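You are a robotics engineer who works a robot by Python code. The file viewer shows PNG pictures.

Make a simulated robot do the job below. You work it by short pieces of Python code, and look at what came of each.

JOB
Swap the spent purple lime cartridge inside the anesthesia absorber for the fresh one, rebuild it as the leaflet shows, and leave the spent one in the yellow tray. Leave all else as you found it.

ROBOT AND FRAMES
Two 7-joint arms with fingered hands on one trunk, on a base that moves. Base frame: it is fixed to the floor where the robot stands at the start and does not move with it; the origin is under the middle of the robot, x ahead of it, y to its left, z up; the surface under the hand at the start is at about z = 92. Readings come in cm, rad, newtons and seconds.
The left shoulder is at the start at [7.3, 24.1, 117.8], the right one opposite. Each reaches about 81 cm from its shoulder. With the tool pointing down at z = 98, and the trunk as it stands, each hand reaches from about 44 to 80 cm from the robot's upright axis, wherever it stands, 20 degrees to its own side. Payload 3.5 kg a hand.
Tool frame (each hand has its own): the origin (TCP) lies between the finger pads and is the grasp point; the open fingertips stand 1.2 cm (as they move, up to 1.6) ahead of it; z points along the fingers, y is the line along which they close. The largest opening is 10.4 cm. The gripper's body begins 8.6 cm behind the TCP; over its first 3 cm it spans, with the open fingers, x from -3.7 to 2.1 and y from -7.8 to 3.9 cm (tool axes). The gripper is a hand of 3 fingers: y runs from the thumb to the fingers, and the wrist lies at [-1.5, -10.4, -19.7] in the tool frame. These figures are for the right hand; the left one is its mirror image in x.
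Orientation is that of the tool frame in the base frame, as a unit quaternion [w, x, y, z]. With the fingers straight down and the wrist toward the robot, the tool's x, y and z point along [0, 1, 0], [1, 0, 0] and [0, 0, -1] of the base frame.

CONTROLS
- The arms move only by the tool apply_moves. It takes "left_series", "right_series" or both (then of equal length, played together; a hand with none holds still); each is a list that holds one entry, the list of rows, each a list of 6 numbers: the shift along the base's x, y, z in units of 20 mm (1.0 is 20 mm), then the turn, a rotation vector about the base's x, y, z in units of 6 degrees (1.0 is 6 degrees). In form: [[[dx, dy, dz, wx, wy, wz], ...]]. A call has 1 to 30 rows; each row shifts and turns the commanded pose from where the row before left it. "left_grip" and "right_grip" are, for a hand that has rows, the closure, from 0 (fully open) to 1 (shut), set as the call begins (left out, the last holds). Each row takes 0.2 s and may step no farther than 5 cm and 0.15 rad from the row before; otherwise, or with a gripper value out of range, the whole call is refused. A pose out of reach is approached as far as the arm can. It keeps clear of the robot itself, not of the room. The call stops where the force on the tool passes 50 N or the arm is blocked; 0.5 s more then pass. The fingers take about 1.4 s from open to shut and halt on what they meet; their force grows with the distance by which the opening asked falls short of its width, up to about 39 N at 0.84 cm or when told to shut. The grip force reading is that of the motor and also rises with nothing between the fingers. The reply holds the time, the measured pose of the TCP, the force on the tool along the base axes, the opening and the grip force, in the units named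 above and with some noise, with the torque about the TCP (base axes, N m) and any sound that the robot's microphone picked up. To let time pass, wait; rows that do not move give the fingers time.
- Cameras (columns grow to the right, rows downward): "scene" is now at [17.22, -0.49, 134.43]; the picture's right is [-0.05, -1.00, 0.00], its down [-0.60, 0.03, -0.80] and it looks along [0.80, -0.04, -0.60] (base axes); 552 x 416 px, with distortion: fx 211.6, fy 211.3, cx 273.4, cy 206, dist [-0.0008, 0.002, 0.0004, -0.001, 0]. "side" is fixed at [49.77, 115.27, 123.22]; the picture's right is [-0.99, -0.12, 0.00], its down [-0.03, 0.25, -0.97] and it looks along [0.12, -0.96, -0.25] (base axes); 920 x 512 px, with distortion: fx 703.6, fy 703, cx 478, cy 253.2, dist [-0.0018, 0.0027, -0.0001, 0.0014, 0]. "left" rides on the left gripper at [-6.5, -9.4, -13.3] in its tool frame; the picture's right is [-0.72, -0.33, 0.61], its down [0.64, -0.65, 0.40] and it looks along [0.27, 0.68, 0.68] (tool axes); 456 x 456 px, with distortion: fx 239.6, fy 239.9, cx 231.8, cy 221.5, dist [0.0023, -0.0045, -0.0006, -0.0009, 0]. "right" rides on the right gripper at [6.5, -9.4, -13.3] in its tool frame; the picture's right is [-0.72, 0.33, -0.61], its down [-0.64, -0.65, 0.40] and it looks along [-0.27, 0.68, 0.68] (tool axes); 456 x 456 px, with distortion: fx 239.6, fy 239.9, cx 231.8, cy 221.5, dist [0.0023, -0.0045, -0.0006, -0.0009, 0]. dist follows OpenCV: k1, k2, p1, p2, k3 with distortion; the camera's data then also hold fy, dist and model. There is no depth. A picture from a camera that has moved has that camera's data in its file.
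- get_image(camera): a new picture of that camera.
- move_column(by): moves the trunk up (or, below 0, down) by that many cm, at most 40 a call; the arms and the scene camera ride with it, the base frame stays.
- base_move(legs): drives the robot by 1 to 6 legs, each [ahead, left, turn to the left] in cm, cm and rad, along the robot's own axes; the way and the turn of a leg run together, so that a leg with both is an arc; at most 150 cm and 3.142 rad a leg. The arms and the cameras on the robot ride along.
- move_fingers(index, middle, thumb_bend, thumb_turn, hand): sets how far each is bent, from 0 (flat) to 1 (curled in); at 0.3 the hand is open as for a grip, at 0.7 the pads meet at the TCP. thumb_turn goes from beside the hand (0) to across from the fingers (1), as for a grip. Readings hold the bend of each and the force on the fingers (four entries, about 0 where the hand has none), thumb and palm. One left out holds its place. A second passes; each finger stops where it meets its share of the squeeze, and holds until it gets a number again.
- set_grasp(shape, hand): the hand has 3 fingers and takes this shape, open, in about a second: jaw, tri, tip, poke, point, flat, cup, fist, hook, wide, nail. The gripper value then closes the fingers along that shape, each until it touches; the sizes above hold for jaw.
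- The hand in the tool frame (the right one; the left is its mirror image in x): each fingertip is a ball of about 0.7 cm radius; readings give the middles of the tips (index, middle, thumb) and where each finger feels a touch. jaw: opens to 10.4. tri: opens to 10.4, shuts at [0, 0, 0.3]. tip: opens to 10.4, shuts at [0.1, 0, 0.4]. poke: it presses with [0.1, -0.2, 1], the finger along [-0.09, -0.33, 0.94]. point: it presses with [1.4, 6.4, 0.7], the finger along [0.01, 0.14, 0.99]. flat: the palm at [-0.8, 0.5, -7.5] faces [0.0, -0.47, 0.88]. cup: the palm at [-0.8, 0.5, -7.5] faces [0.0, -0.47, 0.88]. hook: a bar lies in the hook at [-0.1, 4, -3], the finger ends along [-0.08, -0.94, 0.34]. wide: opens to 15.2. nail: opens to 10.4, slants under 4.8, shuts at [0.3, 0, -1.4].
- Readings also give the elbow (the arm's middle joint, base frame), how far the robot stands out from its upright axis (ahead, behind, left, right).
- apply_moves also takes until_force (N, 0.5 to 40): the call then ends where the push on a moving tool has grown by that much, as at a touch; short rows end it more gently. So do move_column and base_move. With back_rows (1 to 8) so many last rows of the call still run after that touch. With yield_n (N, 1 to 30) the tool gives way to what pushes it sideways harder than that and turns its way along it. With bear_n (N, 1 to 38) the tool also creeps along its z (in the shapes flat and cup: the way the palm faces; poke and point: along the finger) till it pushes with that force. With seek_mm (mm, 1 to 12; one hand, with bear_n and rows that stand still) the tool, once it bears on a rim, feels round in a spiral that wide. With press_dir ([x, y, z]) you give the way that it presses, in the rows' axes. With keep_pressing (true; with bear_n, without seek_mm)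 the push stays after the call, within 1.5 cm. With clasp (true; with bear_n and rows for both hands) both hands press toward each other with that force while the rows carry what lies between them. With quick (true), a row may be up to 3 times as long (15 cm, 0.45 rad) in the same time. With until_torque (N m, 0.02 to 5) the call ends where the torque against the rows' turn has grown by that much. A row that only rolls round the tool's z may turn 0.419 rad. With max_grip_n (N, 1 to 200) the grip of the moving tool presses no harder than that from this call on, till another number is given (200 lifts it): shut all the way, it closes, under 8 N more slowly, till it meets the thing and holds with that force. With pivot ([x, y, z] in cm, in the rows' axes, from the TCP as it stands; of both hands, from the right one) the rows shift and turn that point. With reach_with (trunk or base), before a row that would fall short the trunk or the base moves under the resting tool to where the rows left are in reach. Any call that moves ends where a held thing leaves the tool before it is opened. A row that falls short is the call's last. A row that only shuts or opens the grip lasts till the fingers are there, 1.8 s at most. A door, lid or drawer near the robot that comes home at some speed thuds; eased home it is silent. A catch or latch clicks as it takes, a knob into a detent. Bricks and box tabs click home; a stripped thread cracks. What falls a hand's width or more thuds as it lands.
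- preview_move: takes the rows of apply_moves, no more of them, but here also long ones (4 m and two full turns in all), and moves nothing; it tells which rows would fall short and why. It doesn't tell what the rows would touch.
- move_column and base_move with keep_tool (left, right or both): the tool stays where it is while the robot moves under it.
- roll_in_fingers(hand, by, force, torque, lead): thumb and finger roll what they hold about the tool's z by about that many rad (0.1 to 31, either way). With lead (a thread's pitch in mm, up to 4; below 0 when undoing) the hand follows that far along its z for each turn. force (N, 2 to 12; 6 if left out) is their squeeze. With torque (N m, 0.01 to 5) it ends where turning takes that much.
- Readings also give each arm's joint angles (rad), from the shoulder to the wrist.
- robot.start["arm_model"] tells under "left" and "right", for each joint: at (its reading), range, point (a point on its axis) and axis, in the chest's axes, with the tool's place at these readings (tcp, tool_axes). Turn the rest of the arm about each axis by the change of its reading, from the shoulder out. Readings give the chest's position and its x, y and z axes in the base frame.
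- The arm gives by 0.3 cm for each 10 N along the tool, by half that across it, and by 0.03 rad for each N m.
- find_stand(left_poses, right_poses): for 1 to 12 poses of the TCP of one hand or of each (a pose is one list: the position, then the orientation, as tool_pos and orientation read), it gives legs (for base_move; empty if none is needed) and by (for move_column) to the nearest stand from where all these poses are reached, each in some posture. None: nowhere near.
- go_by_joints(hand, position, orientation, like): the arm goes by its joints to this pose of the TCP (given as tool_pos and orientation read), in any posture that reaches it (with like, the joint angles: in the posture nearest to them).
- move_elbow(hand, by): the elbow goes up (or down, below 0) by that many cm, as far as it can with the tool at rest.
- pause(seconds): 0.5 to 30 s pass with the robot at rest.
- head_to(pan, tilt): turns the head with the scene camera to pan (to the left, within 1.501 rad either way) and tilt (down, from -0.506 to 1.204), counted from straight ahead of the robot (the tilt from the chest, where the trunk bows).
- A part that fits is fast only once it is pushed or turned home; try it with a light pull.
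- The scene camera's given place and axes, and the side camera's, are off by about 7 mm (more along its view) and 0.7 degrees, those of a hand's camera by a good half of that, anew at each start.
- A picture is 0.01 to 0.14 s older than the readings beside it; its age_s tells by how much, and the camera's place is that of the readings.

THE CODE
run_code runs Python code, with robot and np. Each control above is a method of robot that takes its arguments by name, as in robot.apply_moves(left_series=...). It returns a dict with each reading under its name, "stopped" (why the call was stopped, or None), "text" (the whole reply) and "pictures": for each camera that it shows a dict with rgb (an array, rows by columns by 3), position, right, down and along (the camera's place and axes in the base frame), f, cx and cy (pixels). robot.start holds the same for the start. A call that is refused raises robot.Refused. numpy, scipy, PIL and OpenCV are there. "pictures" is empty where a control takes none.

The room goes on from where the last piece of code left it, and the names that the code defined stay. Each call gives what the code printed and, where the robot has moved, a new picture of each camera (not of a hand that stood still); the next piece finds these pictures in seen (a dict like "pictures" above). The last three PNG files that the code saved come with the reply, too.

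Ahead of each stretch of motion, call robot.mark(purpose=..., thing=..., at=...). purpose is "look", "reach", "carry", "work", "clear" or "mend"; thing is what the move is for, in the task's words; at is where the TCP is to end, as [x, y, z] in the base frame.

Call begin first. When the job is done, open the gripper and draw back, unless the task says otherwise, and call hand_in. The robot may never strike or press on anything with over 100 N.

Request:
begin()

```text
The code runs in /workdir/runs/start0.
clock: 0.0
left_tool_pos: [42.76, 20.43, 112.24]
left_orientation: [0.0, 0.707, 0.707, 0.001]
left_force: [0.1, 0.1, -0.4]
left_moment: [-0.02, -0.01, -0.02]
left_finger_gap: 10.37
left_grip_force: 0.1
left_shape: jaw
left_bend: [0.3, 0.3, 0.3, 0.97]
left_finger forces: [0.0, 0.0, 0.0, 0.0, 0.0, 0.0]
left_fingertips: [[-0.6, 5.8, 0.28], [1.06, 5.89, 0.37], [0.01, -5.94, 0.13]]
left_joint angles: [1.541, 0.817, -0.766, 2.307, 1.243, -2.011, 1.194]
left_elbow: [29.78, 44.51, 116.08]
right_tool_pos: [52.88, -20.57, 120.06]
right_orientation: [-0.001, 0.706, 0.708, 0.0]
right_force: [0.0, 0.2, -0.3]
right_moment: [-0.03, -0.02, 0.03]
right_finger_gap: 10.35
right_grip_force: 0.1
right_shape: jaw
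right_bend: [0.3, 0.3, 0.3, 0.97]
right_finger forces: [0.1, 0.0, 0.1, 0.0, 0.0, 0.0]
right_fingertips: [[0.72, 5.81, 0.32], [-1.1, 5.93, 0.37], [0.05, -5.91, 0.19]]
right_joint angles: [1.71, 0.597, -0.764, 1.759, 1.073, -2.011, 0.829]
right_elbow: [33.43, -39.32, 119.48]
trunk travel left (down, up): [-27.5, 47.9]
robot x, y, heading: [0.28, -0.08, 0.001]
stands out: [60.5, 24.0, 52.1, 47.0]
chest position: [5.43, 0.04, 118.14]
chest axes: [[0.989, 0.0, -0.1482], [0.0, 1.0, 0.0], [0.1482, 0.0, 0.989]]
head pan, tilt: [-0.052, 0.646]
at 0 s; pictures: scene, right, left, side
```

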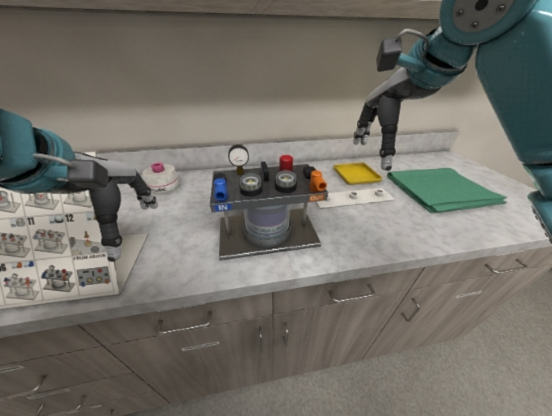

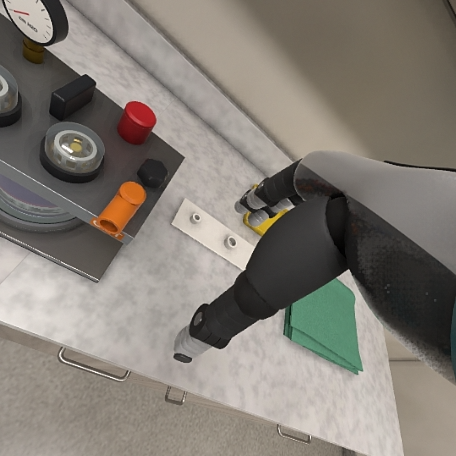

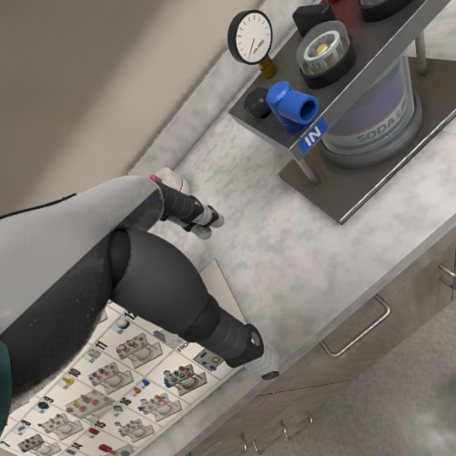

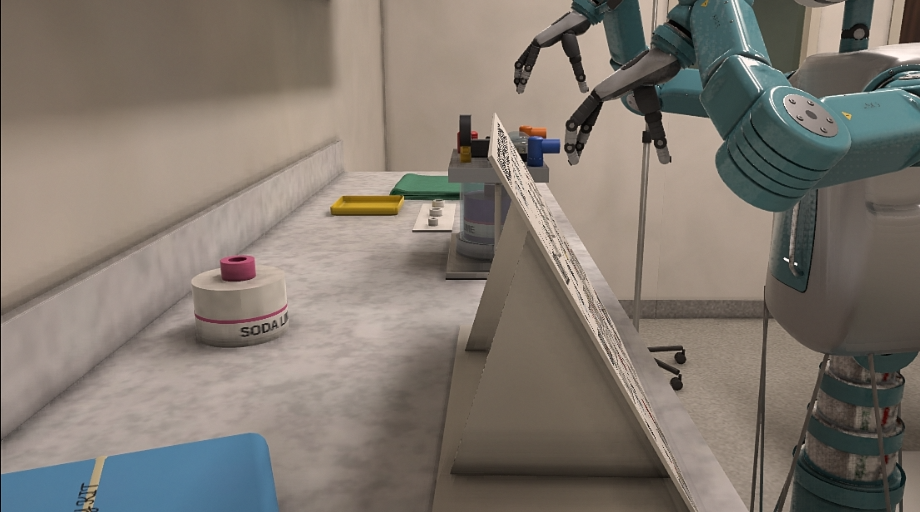

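```python
import cv2, os
from PIL import Image
def save(img,name,scale=1,crop=None):
    a=img['rgb'] if isinstance(img,dict) else img
    if crop is not None:
        x0,y0,x1,y1=crop; a=a[y0:y1,x0:x1]
    a=cv2.resize(np.ascontiguousarray(a),None,fx=scale,fy=scale,interpolation=cv2.INTER_CUBIC)
    Image.fromarray(a).save(name)
P=robot.start['pictures']
print(robot.start.keys())
for k,v in P.items(): print(k,{kk:vv for kk,vv in v.items() if kk!='rgb'})
save(P['scene'],'a.png',5,(130,120,410,280))
save(P['left'],'b.png',4,(0,256,250,456))
save(P['scene'],'c.png',6,(0,140,160,320))
print(robot.start['arm_model'])
```

```text
dict_keys(['stopped', 'text', 'clock', 'left_tool_pos', 'left_orientation', 'left_force', 'left_moment', 'left_finger_gap', 'left_grip_force', 'left_shape', 'left_bend', 'left_finger forces', 'left_fingertips', 'left_joint angles', 'left_elbow', 'right_tool_pos', 'right_orientation', 'right_force', 'right_moment', 'right_finger_gap', 'right_grip_force', 'right_shape', 'right_bend', 'right_finger forces', 'right_fingertips', 'right_joint angles', 'right_elbow', 'trunk travel left (down, up)', 'robot x, y, heading', 'stands out', 'chest position', 'chest axes', 'head pan, tilt', 'pictures', 'arm_model'])
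scene {'position': array([ 17.22,  -0.49, 134.43]), 'right': array([-0.0517, -0.9987,  0.    ]), 'down': array([-0.6007,  0.0311, -0.7989]), 'along': array([ 0.7978, -0.0413, -0.6015]), 'f': 211.6, 'cx': 273.4, 'cy': 206.0, 'fy': 211.3, 'dist': array([-0.0008,  0.002 ,  0.0004, -0.001 ,  0.    ]), 'model': 'radial', 'age_s': 0.024}
right {'position': array([ 43.38, -13.92, 133.32]), 'right': array([ 0.3265, -0.7192,  0.6133]), 'down': array([-0.6528, -0.6408, -0.4039]), 'along': array([ 0.6835, -0.2685, -0.6788]), 'f': 239.6, 'cx': 231.8, 'cy': 221.5, 'fy': 239.9, 'dist': array([ 0.0023, -0.0045, -0.0006, -0.0009,  0.    ]), 'model': 'radial', 'age_s': 0.04}
left {'position': array([ 33.35,  13.92, 125.46]), 'right': array([-0.3256, -0.7192, -0.6139]), 'down': array([-0.6531,  0.6405, -0.4039]), 'along': array([ 0.6837,  0.2694, -0.6782]), 'f': 239.6, 'cx': 231.8, 'cy': 221.5, 'fy': 239.9, 'dist': array([ 0.0023, -0.0045, -0.0006, -0.0009,  0.    ]), 'model': 'radial', 'age_s': 0.042}
side {'position': array([ 49.77, 115.27, 123.22]), 'right': array([-0.9928, -0.1195,  0.    ]), 'down': array([-0.0301,  0.2498, -0.9678]), 'along': array([ 0.1157, -0.9609, -0.2517]), 'f': 703.6, 'cx': 478.0, 'cy': 253.2, 'fy': 703.0, 'dist': array([-0.0018,  0.0027, -0.0001,  0.0014,  0.    ]), 'model': 'radial', 'age_s': 0.041}
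{'left': {'at': [1.5413, 0.81716, -0.7662, 2.30715, 1.24198, -2.0101, 1.19311], 'range': [[-1.15192, 2.96706], [-0.40143, 2.56563], [-2.56563, 2.56563], [0.03491, 2.51327], [-2.86234, 2.86234], [-2.00713, 2.00713], [-3.00197, 3.00197]], 'point': [[2.0, 17.35, 0.0], [2.0, 24.05, 0.0], [8.19, 30.65, -0.18], [24.14, 44.68, 1.42], [26.0, 37.82, 7.51], [24.69, 21.9, 17.66], [28.61, 21.9, 13.81]], 'axis': [[0.0, -1.0, 0.0], [0.0295, 0.0, 0.9996], [-0.684, -0.7292, 0.0202], [0.5048, -0.493, -0.7086], [0.0691, 0.8413, -0.5361], [-0.6514, -0.369, -0.6629], [-0.7132, -0.0002, 0.7009]], 'slides': [False, False, False, False, False, False, False], 'tcp': [37.93, 20.39, -0.3], 'tool_axes': [[-0.0002, 1.0, 0.0001], [0.989, 0.0002, 0.1478], [0.1478, 0.0001, -0.989]]}, 'right': {'at': [1.71095, 0.59638, -0.76411, 1.75947, 1.0739, -2.0101, 0.82938], 'range': [[-1.15192, 2.96706], [-0.40143, 2.56563], [-2.56563, 2.56563], [0.03491, 2.51327], [-2.86234, 2.86234], [-2.00713, 2.00713], [-3.00197, 3.00197]], 'point': [[2.0, -17.35, 0.0], [2.0, -24.05, 0.0], [9.41, -29.13, 1.05], [27.52, -39.35, 5.7], [31.11, -34.68, 12.97], [33.48, -22.04, 26.87], [37.4, -22.04, 23.01]], 'axis': [[0.0, -1.0, 0.0], [0.1397, 0.0, -0.9902], [0.8192, -0.5617, 0.1156], [-0.4982, -0.5973, 0.6285], [0.1254, 0.6676, 0.7339], [0.5167, -0.6754, 0.5261], [0.7133, -0.0004, -0.7009]], 'slides': [False, False, False, False, False, False, False], 'tcp': [46.72, -20.54, 8.9], 'tool_axes': [[0.0003, 1.0, -0.0002], [0.989, -0.0003, 0.1478], [0.1478, -0.0002, -0.989]]}}
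at 0 s; pictures: a.png, b.png, c.png
```

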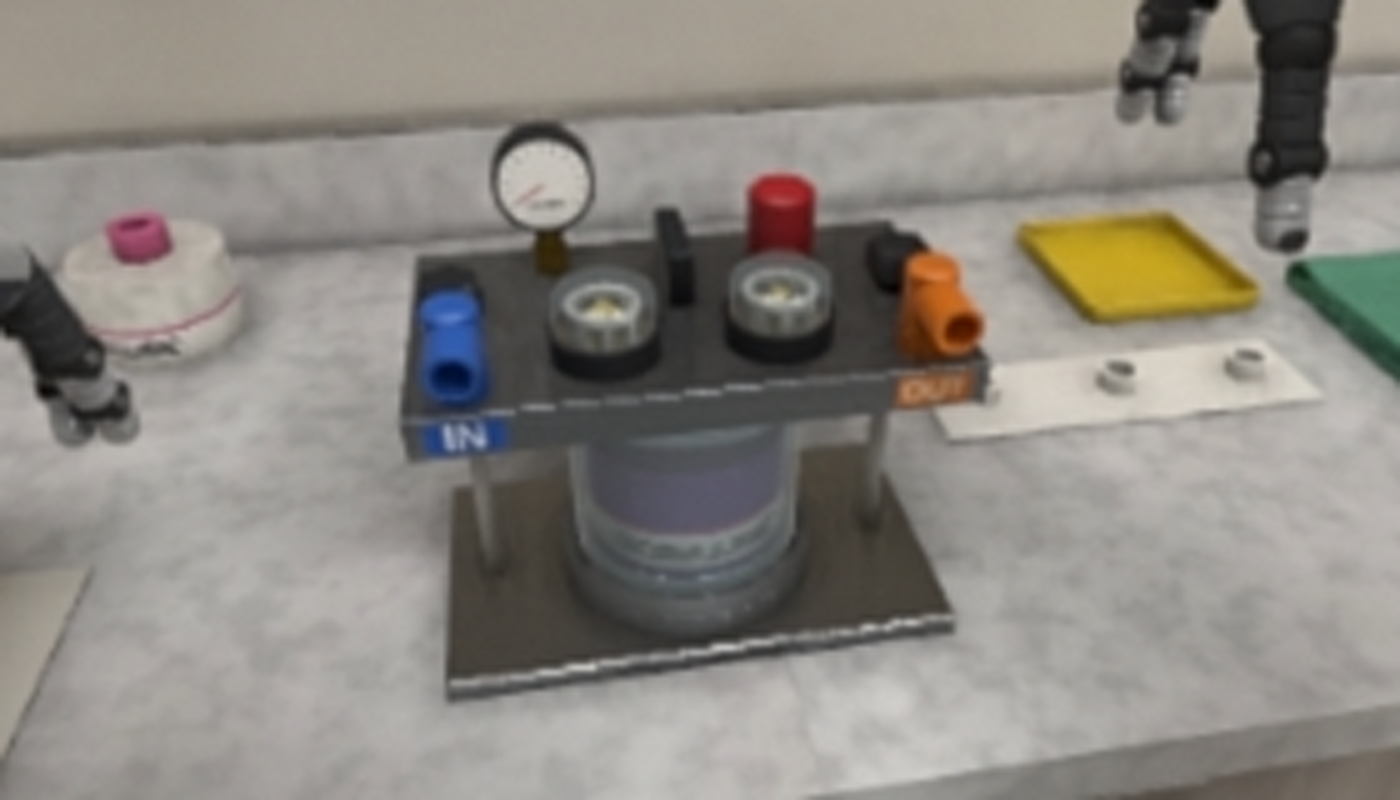

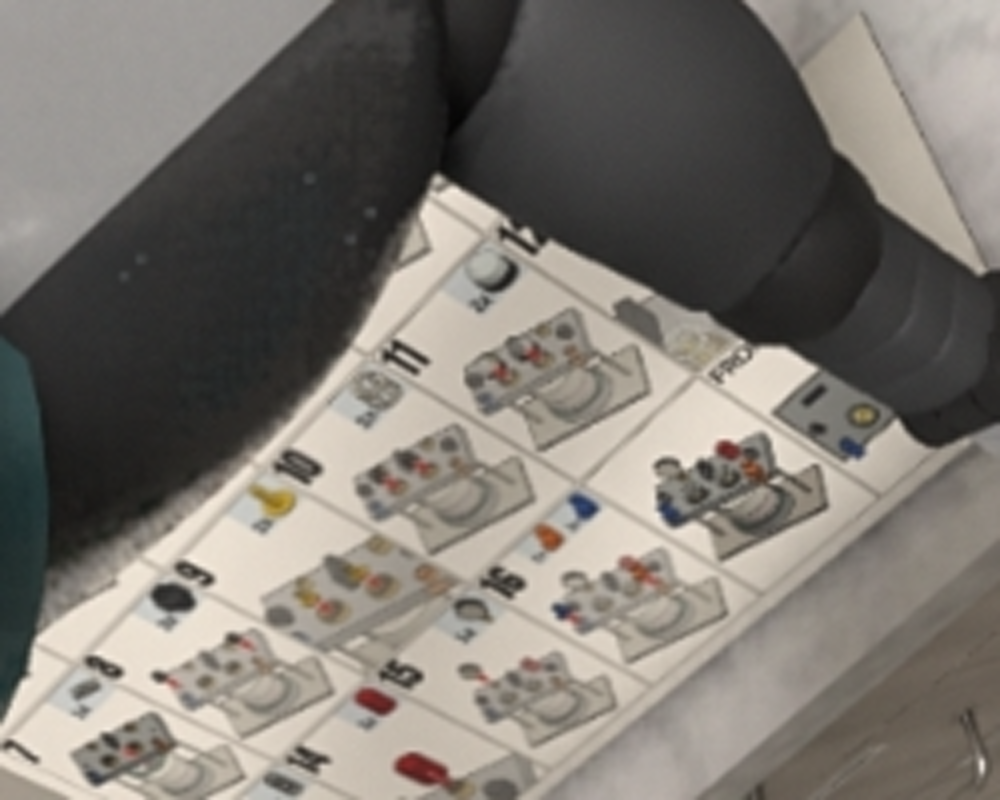

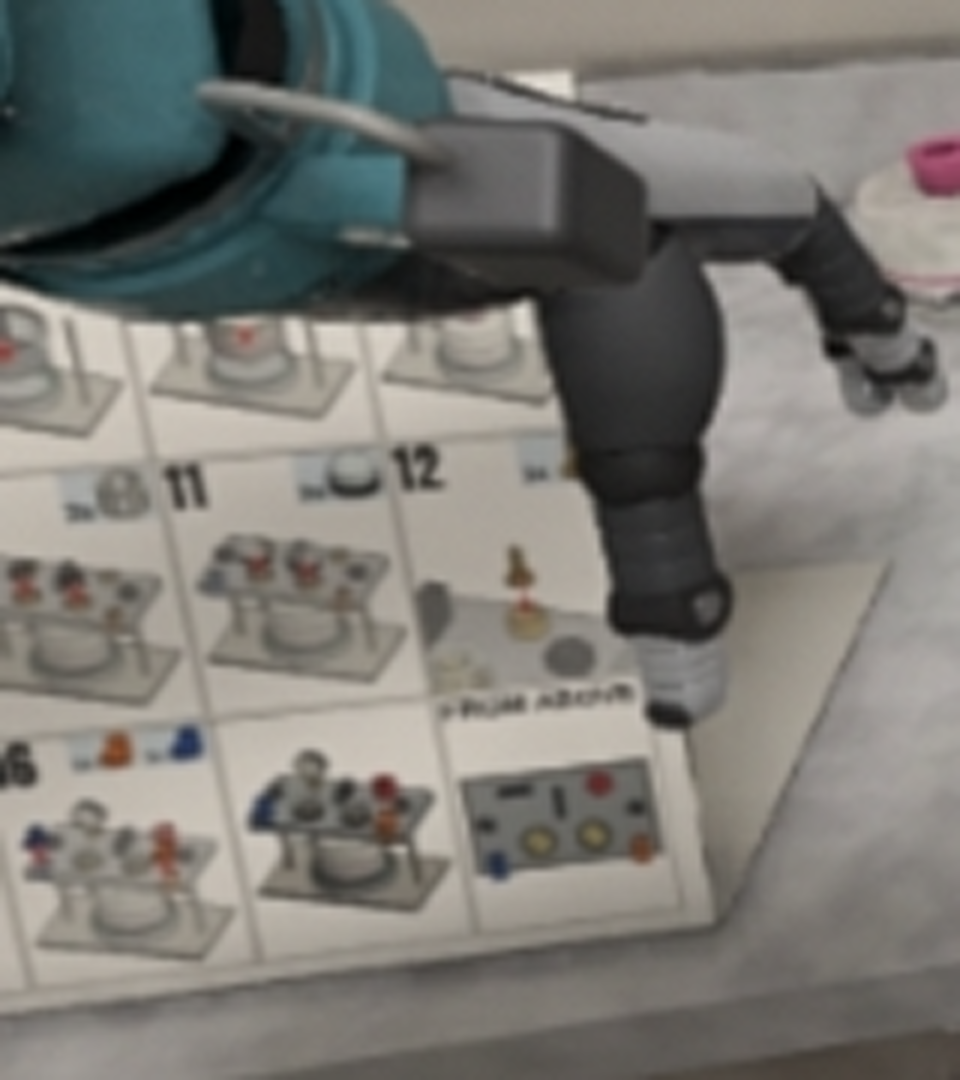

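```python
from scipy.spatial.transform import Rotation as Rot
np.set_printoptions(precision=2,suppress=True,linewidth=160)
def ray(c,u,v):
    K=np.array([[c['f'],0,c['cx']],[0,c.get('fy',c['f']),c['cy']],[0,0,1.]])
    p=cv2.undistortPoints(np.array([[[u,v]]],float),K,np.array(c['dist'],float))[0,0]
    d=c['right']*p[0]+c['down']*p[1]+c['along']
    return np.array(c['position'],float),d/np.linalg.norm(d)
def onz(c,u,v,z):
    o,d=ray(c,u,v); return o+d*(z-o[2])/d[2]
def proj(c,p):
    p=np.atleast_2d(np.array(p,float))-c['position']
    q=np.stack([p@c['right'],p@c['down'],p@c['along']],1)
    K=np.array([[c['f'],0,c['cx']],[0,c.get('fy',c['f']),c['cy']],[0,0,1.]])
    return cv2.projectPoints(q,np.zeros(3),np.zeros(3),K,np.array(c['dist'],float))[0][:,0].squeeze()
def tri(*obs):
    A=np.zeros((3,3));b=np.zeros(3);R=[]
    for c,u,v in obs:
        o,d=ray(c,u,v);M=np.eye(3)-np.outer(d,d);A+=M;b+=M@o;R.append((o,M))
    p=np.linalg.solve(A,b)
    return p,np.array([np.linalg.norm(M@(p-o)) for o,M in R])
S0,R0,L0,D0=P['scene'],P['right'],P['left'],P['side']
print('red top',tri((S0,286.3,158),(R0,140,112),(D0,473,132)))
print('gauge',tri((S0,238.6,156),(L0,252,38),(D0,462,128)))
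print('cart knob top',tri((S0,157.5,165.5),(D0,238,260)))
print('plate corner FL',tri((S0,219.5,257),(L0,341,221)))
print('plate corner FR',tri((S0,320.5,243.5),(R0,98,279)))
print('head corner BR',tri((S0,308,164.5),(R0,184,157)))
print('head corner BL',tri((S0,213.5,171.5),(L0,229,109)))
print('dome R',tri((S0,286,178.5),(R0,76,147)))
print('dome L',tri((S0,250.5,181.5),(L0,322,49)))
print('holders',tri((S0,353.7,194.5),(R0,196,217)),tri((S0,379.5,192),(R0,231.5,241)))
for n,(u,v) in dict(leafBR=(119,294),leafBL=(0,309),tray1=(334,166),tray2=(364,163),tray3=(381,178),tray4=(349,183),edge1=(0,327),edge2=(540,240)).items(): print(n,onz(S0,u,v,92))
print('leaf top right',tri((S0,96,152),(D0,496,114)))
save(R0,'a.png',4,(0,0,300,300)); save(L0,'b.png',4,(190,0,456,240)); save(D0,'c.png',4,(310,90,590,300))
```

```text
red top (array([ 65.6 ,  -6.07, 113.19]), array([0.53, 0.92, 0.42]))
gauge (array([ 65.37,   5.72, 113.95]), array([0.56, 0.44, 0.61]))
cart knob top (array([ 88.37,  37.16, 100.79]), array([0.23, 0.23]))
plate corner FL (array([52.67, 11.56, 91.65]), array([0.4, 0.4]))
plate corner FR (array([ 55.92, -14.92,  92.28]), array([0.26, 0.26]))
head corner BR (array([ 71.51, -12.65, 108.26]), array([0.56, 0.56]))
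head corner BL (array([ 69.55,  13.08, 107.63]), array([0.24, 0.24]))
dome R (array([ 58.67,  -5.13, 111.18]), array([0.46, 0.46]))
dome L (array([ 58.77,   2.52, 110.19]), array([0.01, 0.01]))
holders (array([ 64.09, -21.49, 105.02]), array([3.43, 3.43])) (array([ 66.39, -29.36, 103.72]), array([3.6, 3.6]))
leafBR [43.86 31.25 92.  ]
leafBL [41.89 53.3  92.  ]
tray1 [101.76 -31.93  92.  ]
tray2 [104.08 -46.53  92.  ]
tray3 [ 90.12 -47.95  92.  ]
tray4 [ 86.9  -33.64  92.  ]
edge1 [38.29 49.94 92.  ]
edge2 [ 54.25 -75.79  92.  ]
leaf top right (array([ 57.73,  31.51, 118.25]), array([0.01, 0.01]))
at 0 s; pictures: a.png, b.png, c.png
```

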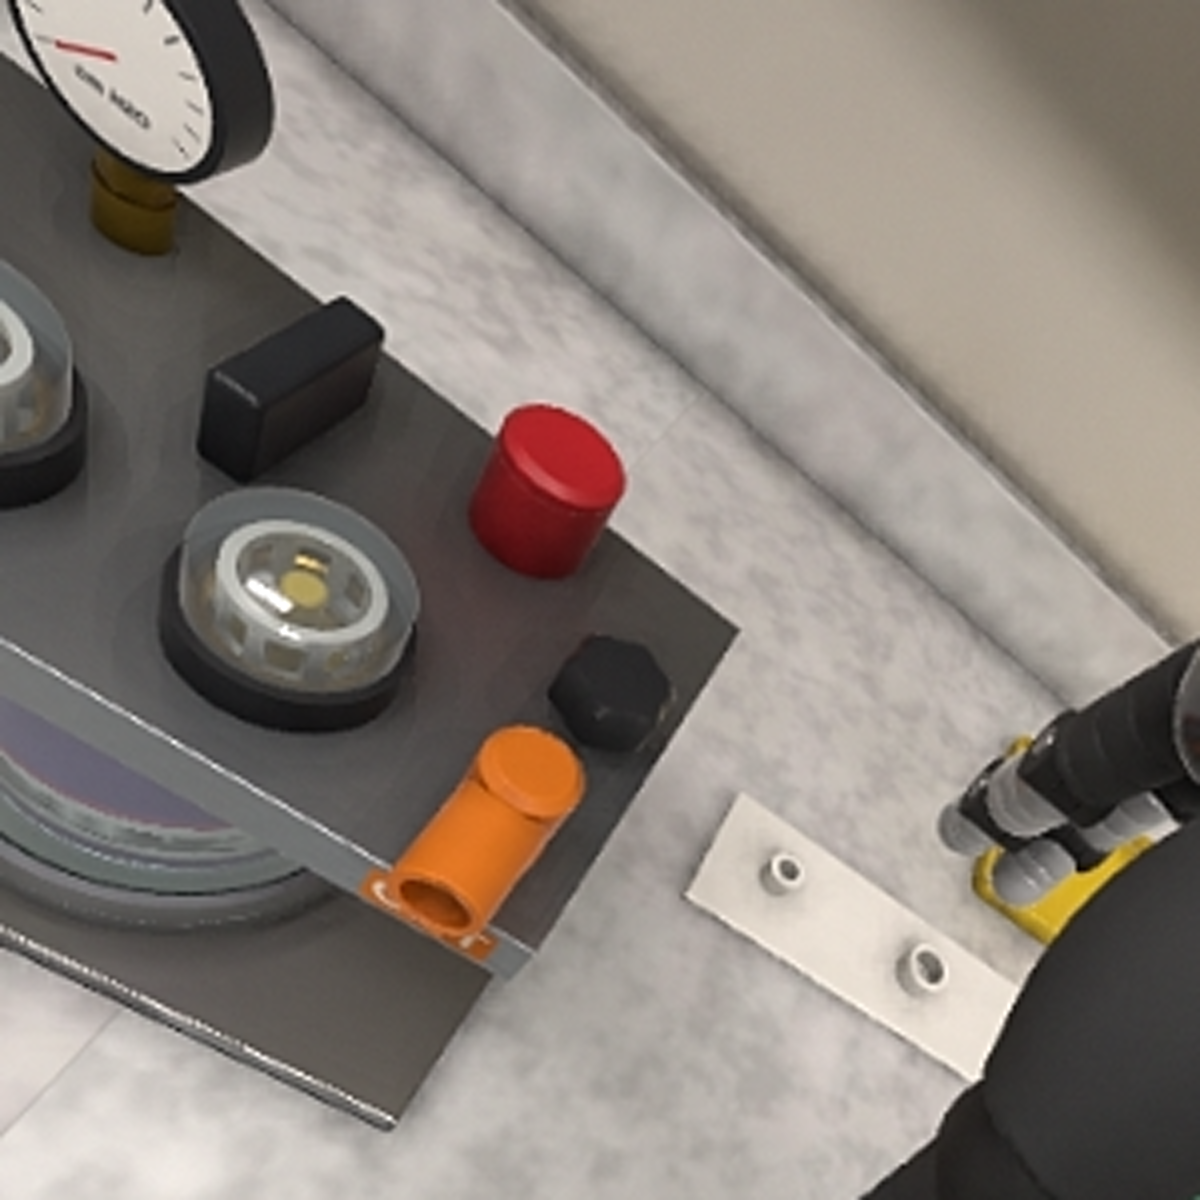

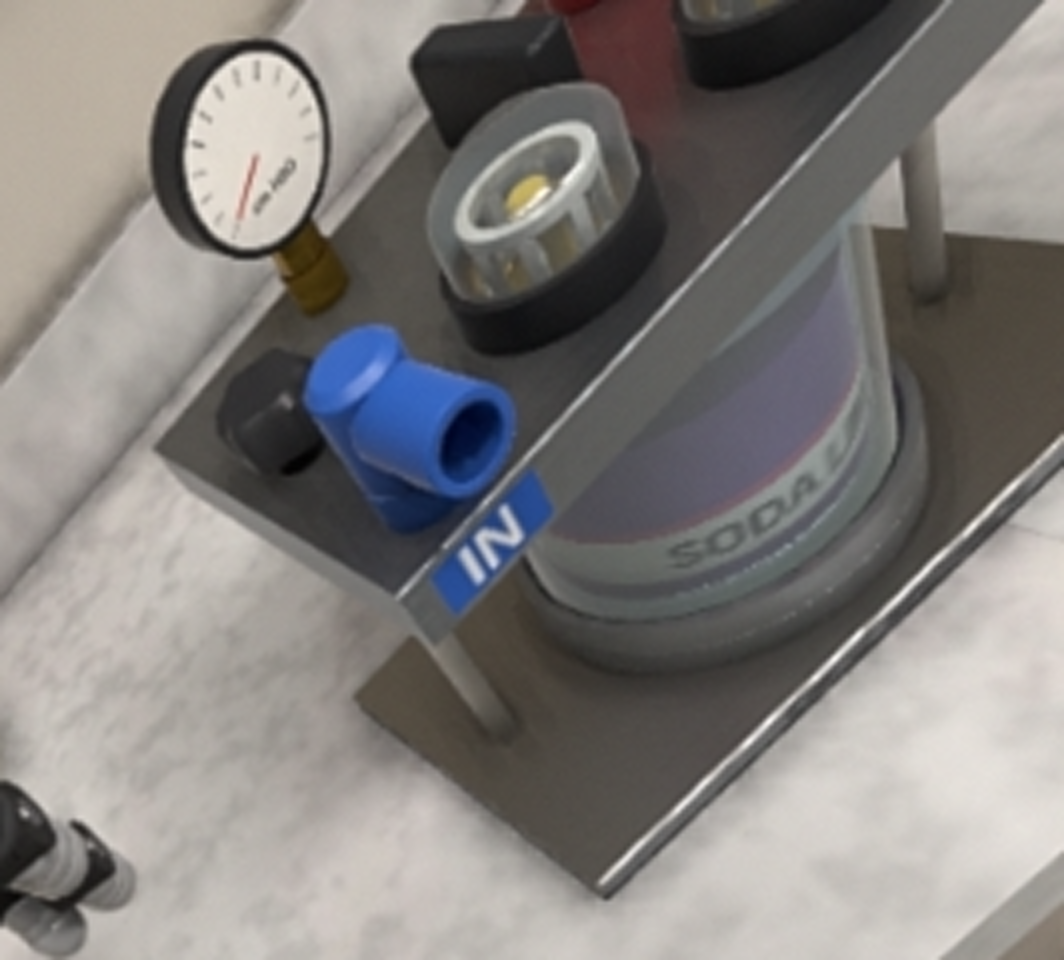

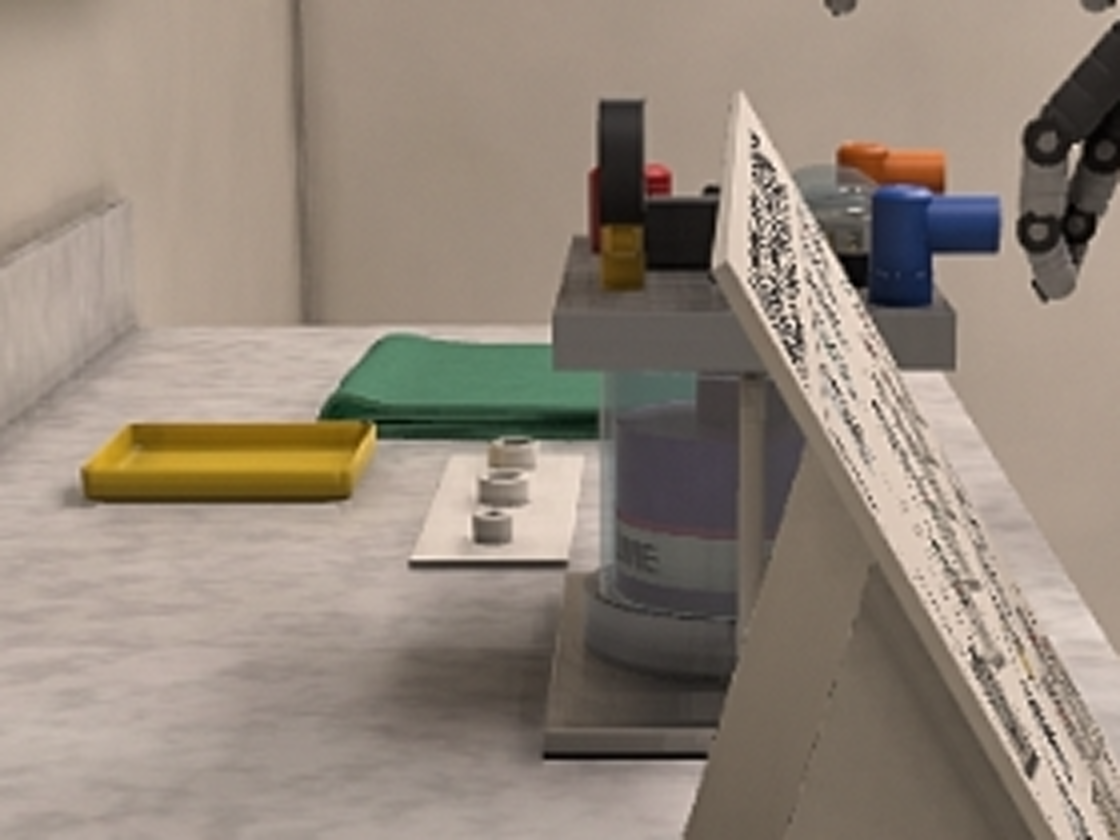

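```python
cur=dict(robot.start)
def upd(r):
    for k,v in r.items():
        if k!='pictures': cur[k]=v
    return r
def q2R(q): return Rot.from_quat([q[1],q[2],q[3],q[0]])
def R2q(R):
    q=R.as_quat(); return [float(q[3]),float(q[0]),float(q[1]),float(q[2])]
RD=Rot.from_matrix(np.array([[0,1,0],[1,0,0],[0,0,-1.]]).T)
def Rz(d): return Rot.from_euler('z',d,degrees=True)
def Ry(d): return Rot.from_euler('y',d,degrees=True)
def Rx(d): return Rot.from_euler('x',d,degrees=True)
def ori(yaw=0,pitch=0,roll=0):
    # pitch>0: fingers lean forward (away from the wrist side)
    return Rz(yaw)*Ry(-pitch)*Rx(roll)*RD
def pose(h): return np.array(cur[h+'_tool_pos'],float),q2R(cur[h+'_orientation'])
def path_rows(p0,R0_,wps,step=3.5,rstep=0.12,n=None,blend=2.0,ease=True):
    # wps: list of (pos,Rot or None); smooth path through them (rounded corners)
    ps=[np.array(p0,float)];Rs=[R0_]
    for p,R in wps:
        ps.append(np.array(p,float));Rs.append(R if R is not None else Rs[-1])
    L=[max(np.linalg.norm(ps[i+1]-ps[i])/step,(Rs[i+1]*Rs[i].inv()).magnitude()/rstep,1e-6) for i in range(len(ps)-1)]
    T=np.concatenate([[0],np.cumsum(L)])
    def lin(t):
        t=min(max(t,0),T[-1]);i=min(np.searchsorted(T,t,side='right')-1,len(L)-1);s=(t-T[i])/L[i]
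        return ps[i]*(1-s)+ps[i+1]*s,Rot.from_rotvec((Rs[i+1]*Rs[i].inv()).as_rotvec()*s)*Rs[i]
    def at(t):
        p,R=lin(t)
        for i in range(1,len(ps)-1):
            b=min(blend/step,L[i-1]/2,L[i]/2)
            if b>0 and abs(t-T[i])<b:
                s=(t-T[i]+b)/(2*b);a,_=lin(T[i]-b);c,_=lin(T[i]+b)
                p=(1-s)**2*a+2*s*(1-s)*ps[i]+s*s*c
        return p,R
    if n is None: n=int(np.ceil(T[-1]))+(1 if ease and T[-1]>1.5 else 0)
    n=max(n,1)
    w=np.ones(n)
    if ease and n>2: w[0]=w[-1]=0.5
    ts=np.cumsum(w)/w.sum()*T[-1]
    rows=[];pp,RR=ps[0],Rs[0]
    for t in ts:
        p,R=at(t)
        rows.append([float(x) for x in list((p-pp)/2)+list(np.degrees((R*RR.inv()).as_rotvec())/6)]);pp,RR=p,R
    return rows
def rows_to(h,wps,**k):
    p,R=pose(h);return path_rows(p,R,wps,**k)
def show(r,h=None):
    for hh in ([h] if h else ['left','right']):
        R=q2R(r[hh+'_orientation']).as_matrix()
        print(hh,'pos',r[hh+'_tool_pos'],'z',R[:,2],'y',R[:,1],'F',r[hh+'_force'],'M',r[hh+'_moment'],'gap',r[hh+'_finger_gap'],'gf',r[hh+'_grip_force'],'ff',r[hh+'_finger forces'],'q',np.array(r[hh+'_joint angles']),'elbow',r[hh+'_elbow'])
    print('t',r['clock'],'stopped',r['stopped'],[ (k,v) for k,v in r.items() if 'sound' in k or 'hear' in k])
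def prev(h,wps,**k):
    r=robot.preview_move(**{h+'_series':[rows_to(h,wps,**k)]});print(r['text']);return r
def go(h,wps,grip=None,step=3.5,rstep=0.12,n=None,blend=2.0,ease=True,quiet=False,**kw):
    rows=rows_to(h,wps,step=step,rstep=rstep,n=n,blend=blend,ease=ease)
    a={h+'_series':[rows]}
    if grip is not None: a[h+'_grip']=grip
    r=upd(robot.apply_moves(**a,**kw))
    if not quiet: show(r,h)
    return r
print('leaf TL',onz(D0,489.5,155,118.2))
prev('left',[((34,57,111),ori(20))])
prev('left',[((34,57,111),ori(20,15))])
print(robot.find_stand(left_poses=[[34,57,111]+R2q(ori(20))])['text'])
print(robot.find_stand(left_poses=[[88,37,99]+R2q(ori(20))])['text'])
print(robot.find_stand(right_poses=[[95,-40,99]+R2q(ori(-20))])['text'])
print(robot.find_stand(right_poses=[[63,0,110]+R2q(ori(7)),[63,0,128]+R2q(ori(7))])['text'])
```

```text
leaf TL [ 54.24  72.28 118.2 ]
every row is in reach
left fingertips at the last pose, as now bent (base frame): [[39.7, 58.3, 110.6], [39.2, 60.0, 110.5], [28.5, 54.9, 110.8]]
every row is in reach
left fingertips at the last pose, as now bent (base frame): [[39.6, 58.3, 112.2], [39.1, 59.9, 112.1], [28.7, 55.0, 109.3]]
legs: []
by: 0.0
legs: [[15.0, 7.5, 0.0], [0.0, 0.0, -0.524]]
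by: 0.0
legs: [[22.5, -15.0, 0.0], [0.0, 0.0, 0.262]]
by: -10.0
legs: [[15.0, 7.5, 0.0]]
by: 0.0
at 0 s; pictures: scene, side
```

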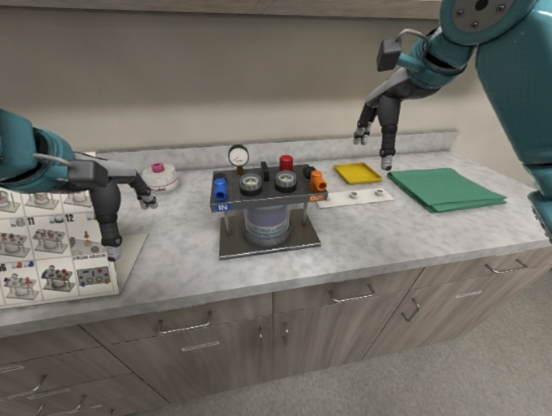

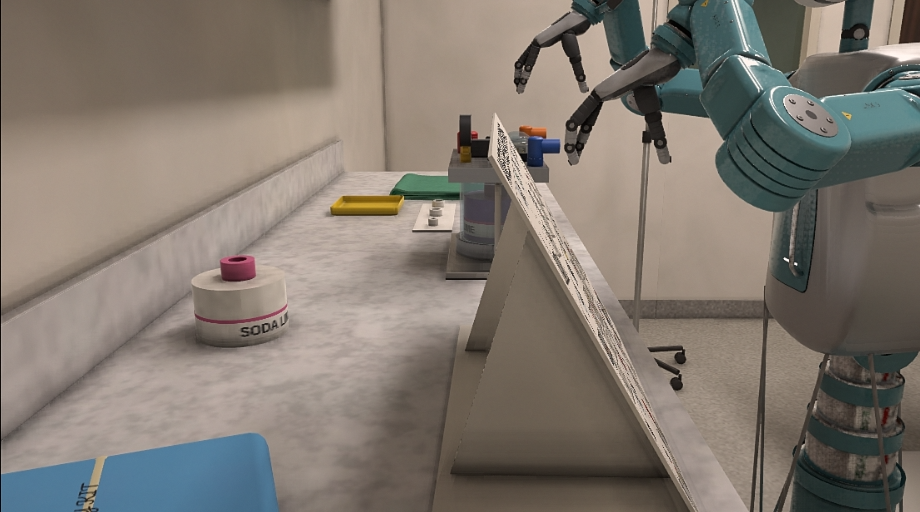

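```python
def camat(h,p,R):
    c0=P[h]; p0=np.array(robot.start[h+'_tool_pos']);Rr=R*q2R(robot.start[h+'_orientation']).inv()
    c=dict(c0);c['position']=np.array(p)+Rr.apply(c0['position']-p0)
    for k in('right','down','along'): c[k]=Rr.apply(np.array(c0[k]))
    return c
maskL=np.zeros((456,456),np.uint8)
cv2.fillPoly(maskL,[np.array([(0,205),(135,172),(165,178),(228,212),(215,242),(170,232),(205,290),(260,325),(283,375),(265,383),(225,360),(115,305),(75,350),(15,400),(0,430)])],1)
BR,TR,TL,BL=map(np.array,[(43.9,31.2,92),(57.7,31.5,118.2),(54.2,72.3,118.2),(40,71.5,92)])
G=np.array([BR*(1-a)*(1-b)+BL*a*(1-b)+TR*(1-a)*b+TL*a*b for a in np.linspace(0.03,.97,9) for b in np.linspace(0.03,.97,7)])
res=[]
for yaw in range(-20,70,10):
  for pitch in (-20,-10,0,10,20,30):
    R=ori(yaw,pitch)
    for x in range(26,46,2):
      for y in range(30,76,3):
        for z in range(102,130,3):
            c=camat('left',(x,y,z),R)
            q=G-c['position'];d=q@c['along']
            if d.min()<5: continue
            u=c['cx']+c['f']*(q@c['right'])/d;v=c['cy']+c['f']*(q@c['down'])/d
            ok=(u>2)&(u<453)&(v>2)&(v<453)
            ok[ok]=maskL[v[ok].astype(int),u[ok].astype(int)]==0
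            if ok.mean()>0.96:
                U=np.stack([u,v],1).reshape(9,7,2)
                s=min(np.linalg.norm(np.diff(U,axis=0),axis=2).min()/4.75,np.linalg.norm(np.diff(U,axis=1),axis=2).min()/4.65)
                res.append((s,ok.mean(),yaw,pitch,x,y,z))
res.sort(reverse=True)
for r in res[:15]: print(np.array(r))
```

```text
[  5.72   0.97 -10.    10.    34.    63.   123.  ]
[  5.68   0.97 -20.    10.    38.    66.   123.  ]
[  5.61   0.97 -10.    10.    30.    66.   120.  ]
[  5.54   0.97 -10.    20.    30.    60.   126.  ]
[  5.51   0.97 -10.    10.    28.    72.   120.  ]
[  5.49   0.97 -10.    20.    28.    63.   123.  ]
[  5.47   0.97 -10.    10.    34.    63.   126.  ]
[  5.47   0.98 -20.    10.    38.    66.   126.  ]
[  5.46   0.98 -20.    10.    36.    66.   123.  ]
[  5.41   0.97 -20.    20.    32.    75.   111.  ]
[  5.4    0.98 -10.    20.    30.    60.   129.  ]
[  5.38   0.98 -10.    10.    36.    60.   129.  ]
[  5.37   0.98 -10.    20.    28.    63.   126.  ]
[  5.35   0.97 -20.    10.    34.    72.   120.  ]
[  5.32   0.98 -10.    20.    28.    60.   126.  ]
at 0 s; pictures: none, as the robot has not moved
```

```python
def pic(cam,n=1):
    cs=[robot.get_image(camera=cam)['pictures'][cam] for i in range(n)]
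    c=dict(cs[-1])
    if n>1:
        c['rgb']=np.mean([x['rgb'].astype(float) for x in cs],0).round().astype(np.uint8)
        for k in('position','right','down','along'): c[k]=np.mean([x[k] for x in cs],0)
    return c
def rectify(c,O,ex,ey,w,h,s):
    X,Y=np.meshgrid(np.arange(int(w*s))/s,np.arange(int(h*s))/s)
    pts=np.array(O)+X.reshape(-1,1)*np.array(ex)+Y.reshape(-1,1)*np.array(ey)
    q=pts-c['position'];d=q@c['along'];x=(q@c['right'])/d;y=(q@c['down'])/d
    k1,k2,p1,p2,k3=c['dist'];r2=x*x+y*y;f=1+k1*r2+k2*r2*r2
    xd=x*f+2*p1*x*y+p2*(r2+2*x*x);yd=y*f+p1*(r2+2*y*y)+2*p2*x*y
    u=(c['cx']+c['f']*xd).reshape(X.shape).astype(np.float32);v=(c['cy']+c['fy']*yd).reshape(X.shape).astype(np.float32)
    return cv2.remap(np.ascontiguousarray(c['rgb']),u,v,cv2.INTER_CUBIC)
lex=(TR-TL)/np.linalg.norm(TR-TL);ley=(BR-TR);ley=ley-lex*(ley@lex);ley/=np.linalg.norm(ley)
print(prev('left',[((37,48,116),ori(0,10))])['text'][:0])
robot.mark(purpose='look',thing='leaflet',at=[37,48,116])
r=go('left',[((37,48,116),ori(0,10))])
LA=pic('left',4)
save(rectify(LA,TL-2*lex-2*ley,lex,ley,46,34,30),'a.png')
```

```text
every row is in reach
left fingertips at the last pose, as now bent (base frame): [[42.8, 47.3, 116.7], [42.9, 49.0, 116.6], [31.3, 47.9, 114.7]]

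left pos [37.02, 47.83, 116.01] z [ 0.17 -0.   -0.99] y [ 0.99 -0.    0.17] F [0.8, -0.2, 0.1] M [-0.01, 0.01, -0.02] gap 10.37 gf 0.0 ff [0.0, 0.0, 0.1, 0.0, 0.1, 0.0] q [ 1.55  1.95 -0.86  2.1   1.74 -1.21  0.24] elbow [-1.45, 52.96, 121.15]
t 2.5 stopped None []
at 2 s; pictures: scene, left, side, a.png
```

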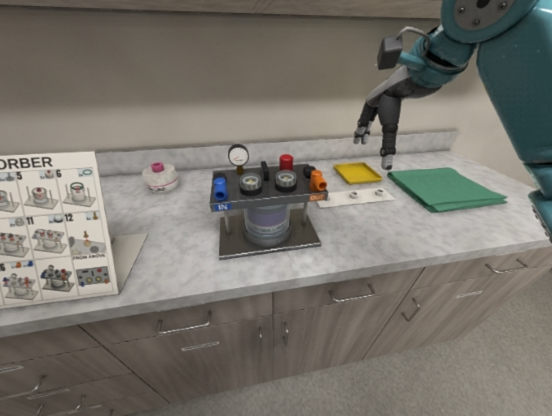

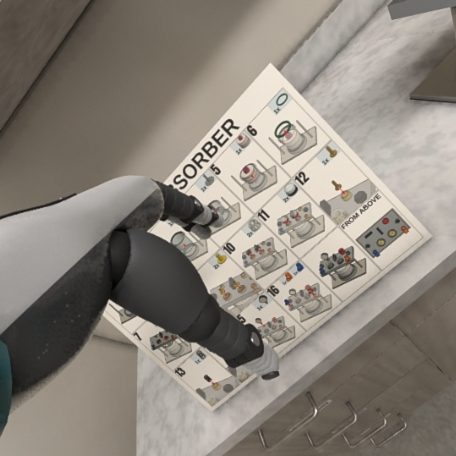

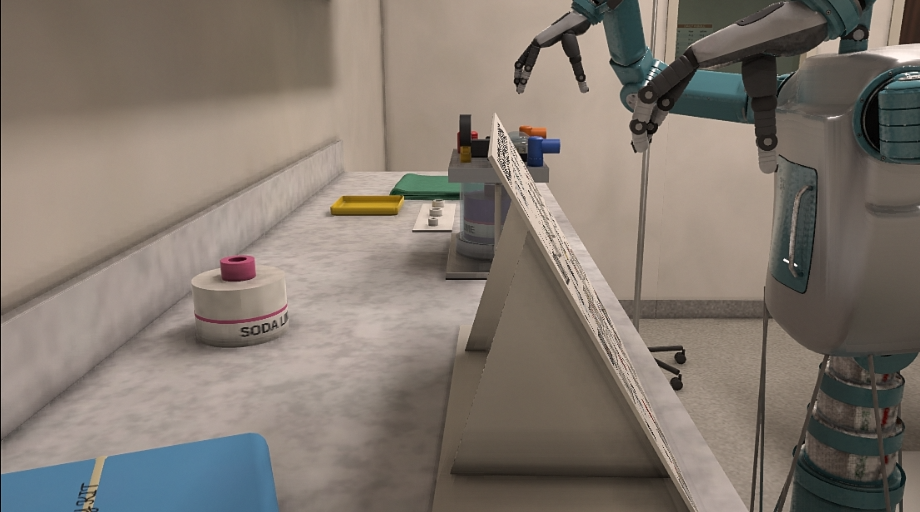

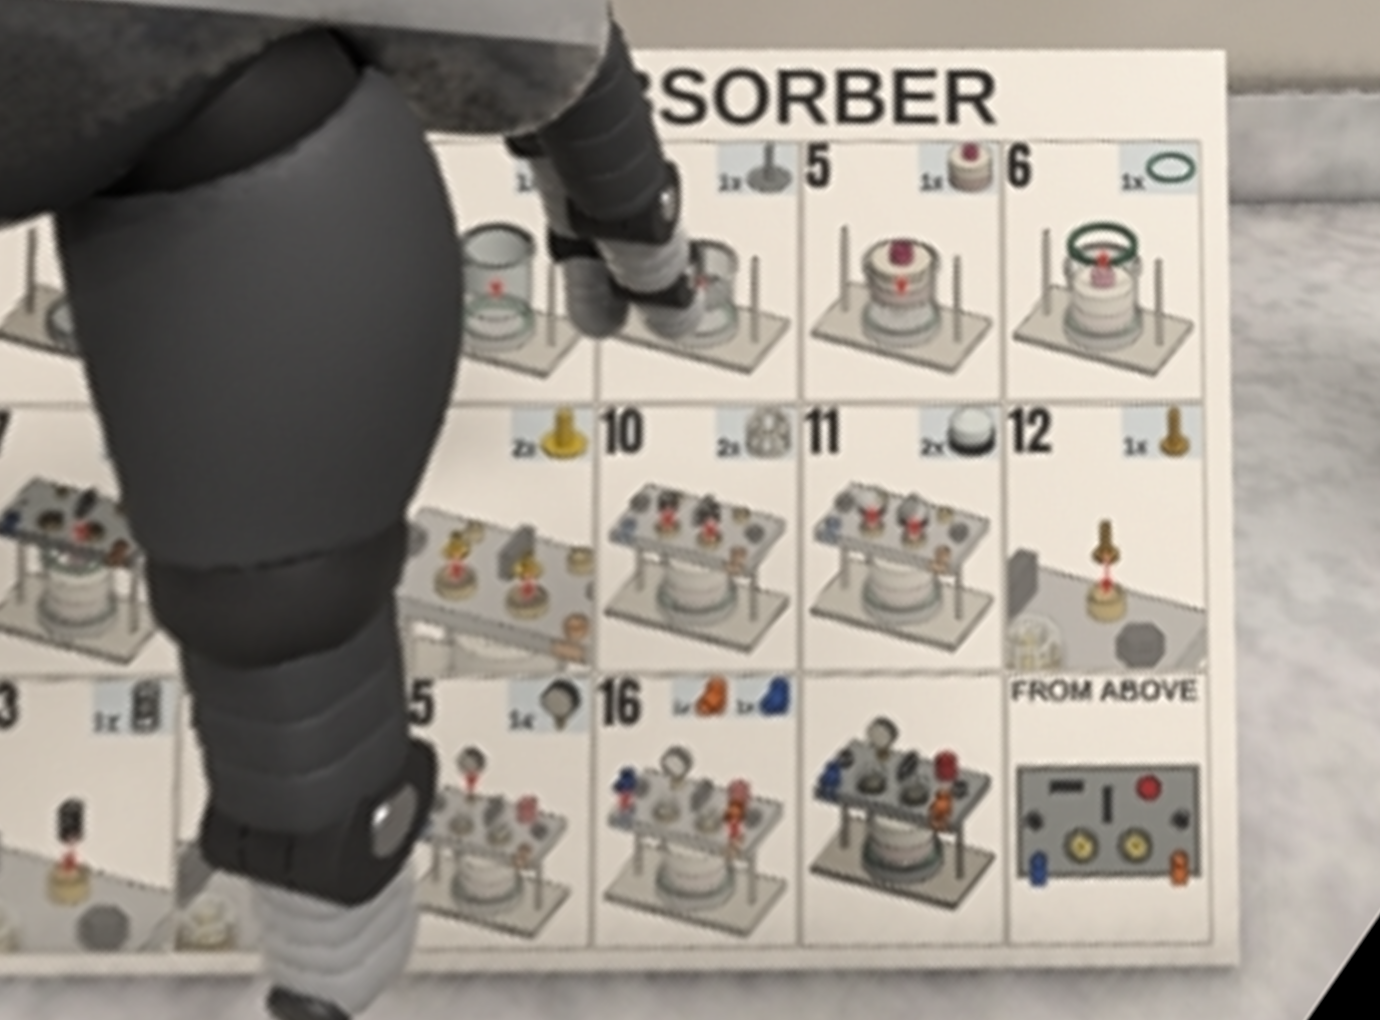

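```python
prev('left',[((38,70,114),ori(-5,10))])
robot.mark(purpose='look',thing='leaflet',at=[38,70,114])
r=go('left',[((38,70,114),ori(-5,10))])
LB=pic('left',4)
save(rectify(LB,TL-4*lex-2*ley,lex,ley,46,34,30),'a.png')
save(rectify(LB,TL-3*lex-0*ley,lex,ley,30,21,50),'b.png')
```

```text
every row is in reach
left fingertips at the last pose, as now bent (base frame): [[43.7, 69.0, 114.7], [44.0, 70.7, 114.6], [32.3, 70.6, 112.7]]
left pos [38.3, 70.15, 113.93] z [ 0.17 -0.02 -0.98] y [ 0.98 -0.08  0.17] F [0.8, 0.4, 0.8] M [-0.06, -0.01, 0.02] gap 10.37 gf 0.1 ff [0.0, 0.0, 0.1, 0.0, 0.1, 0.0] q [ 1.54  1.65 -0.83  1.01  1.82 -1.43 -0.7 ] elbow [7.37, 54.3, 119.55]
t 4.6 stopped None []
at 5 s; pictures: scene, left, side, a.png, b.png
```

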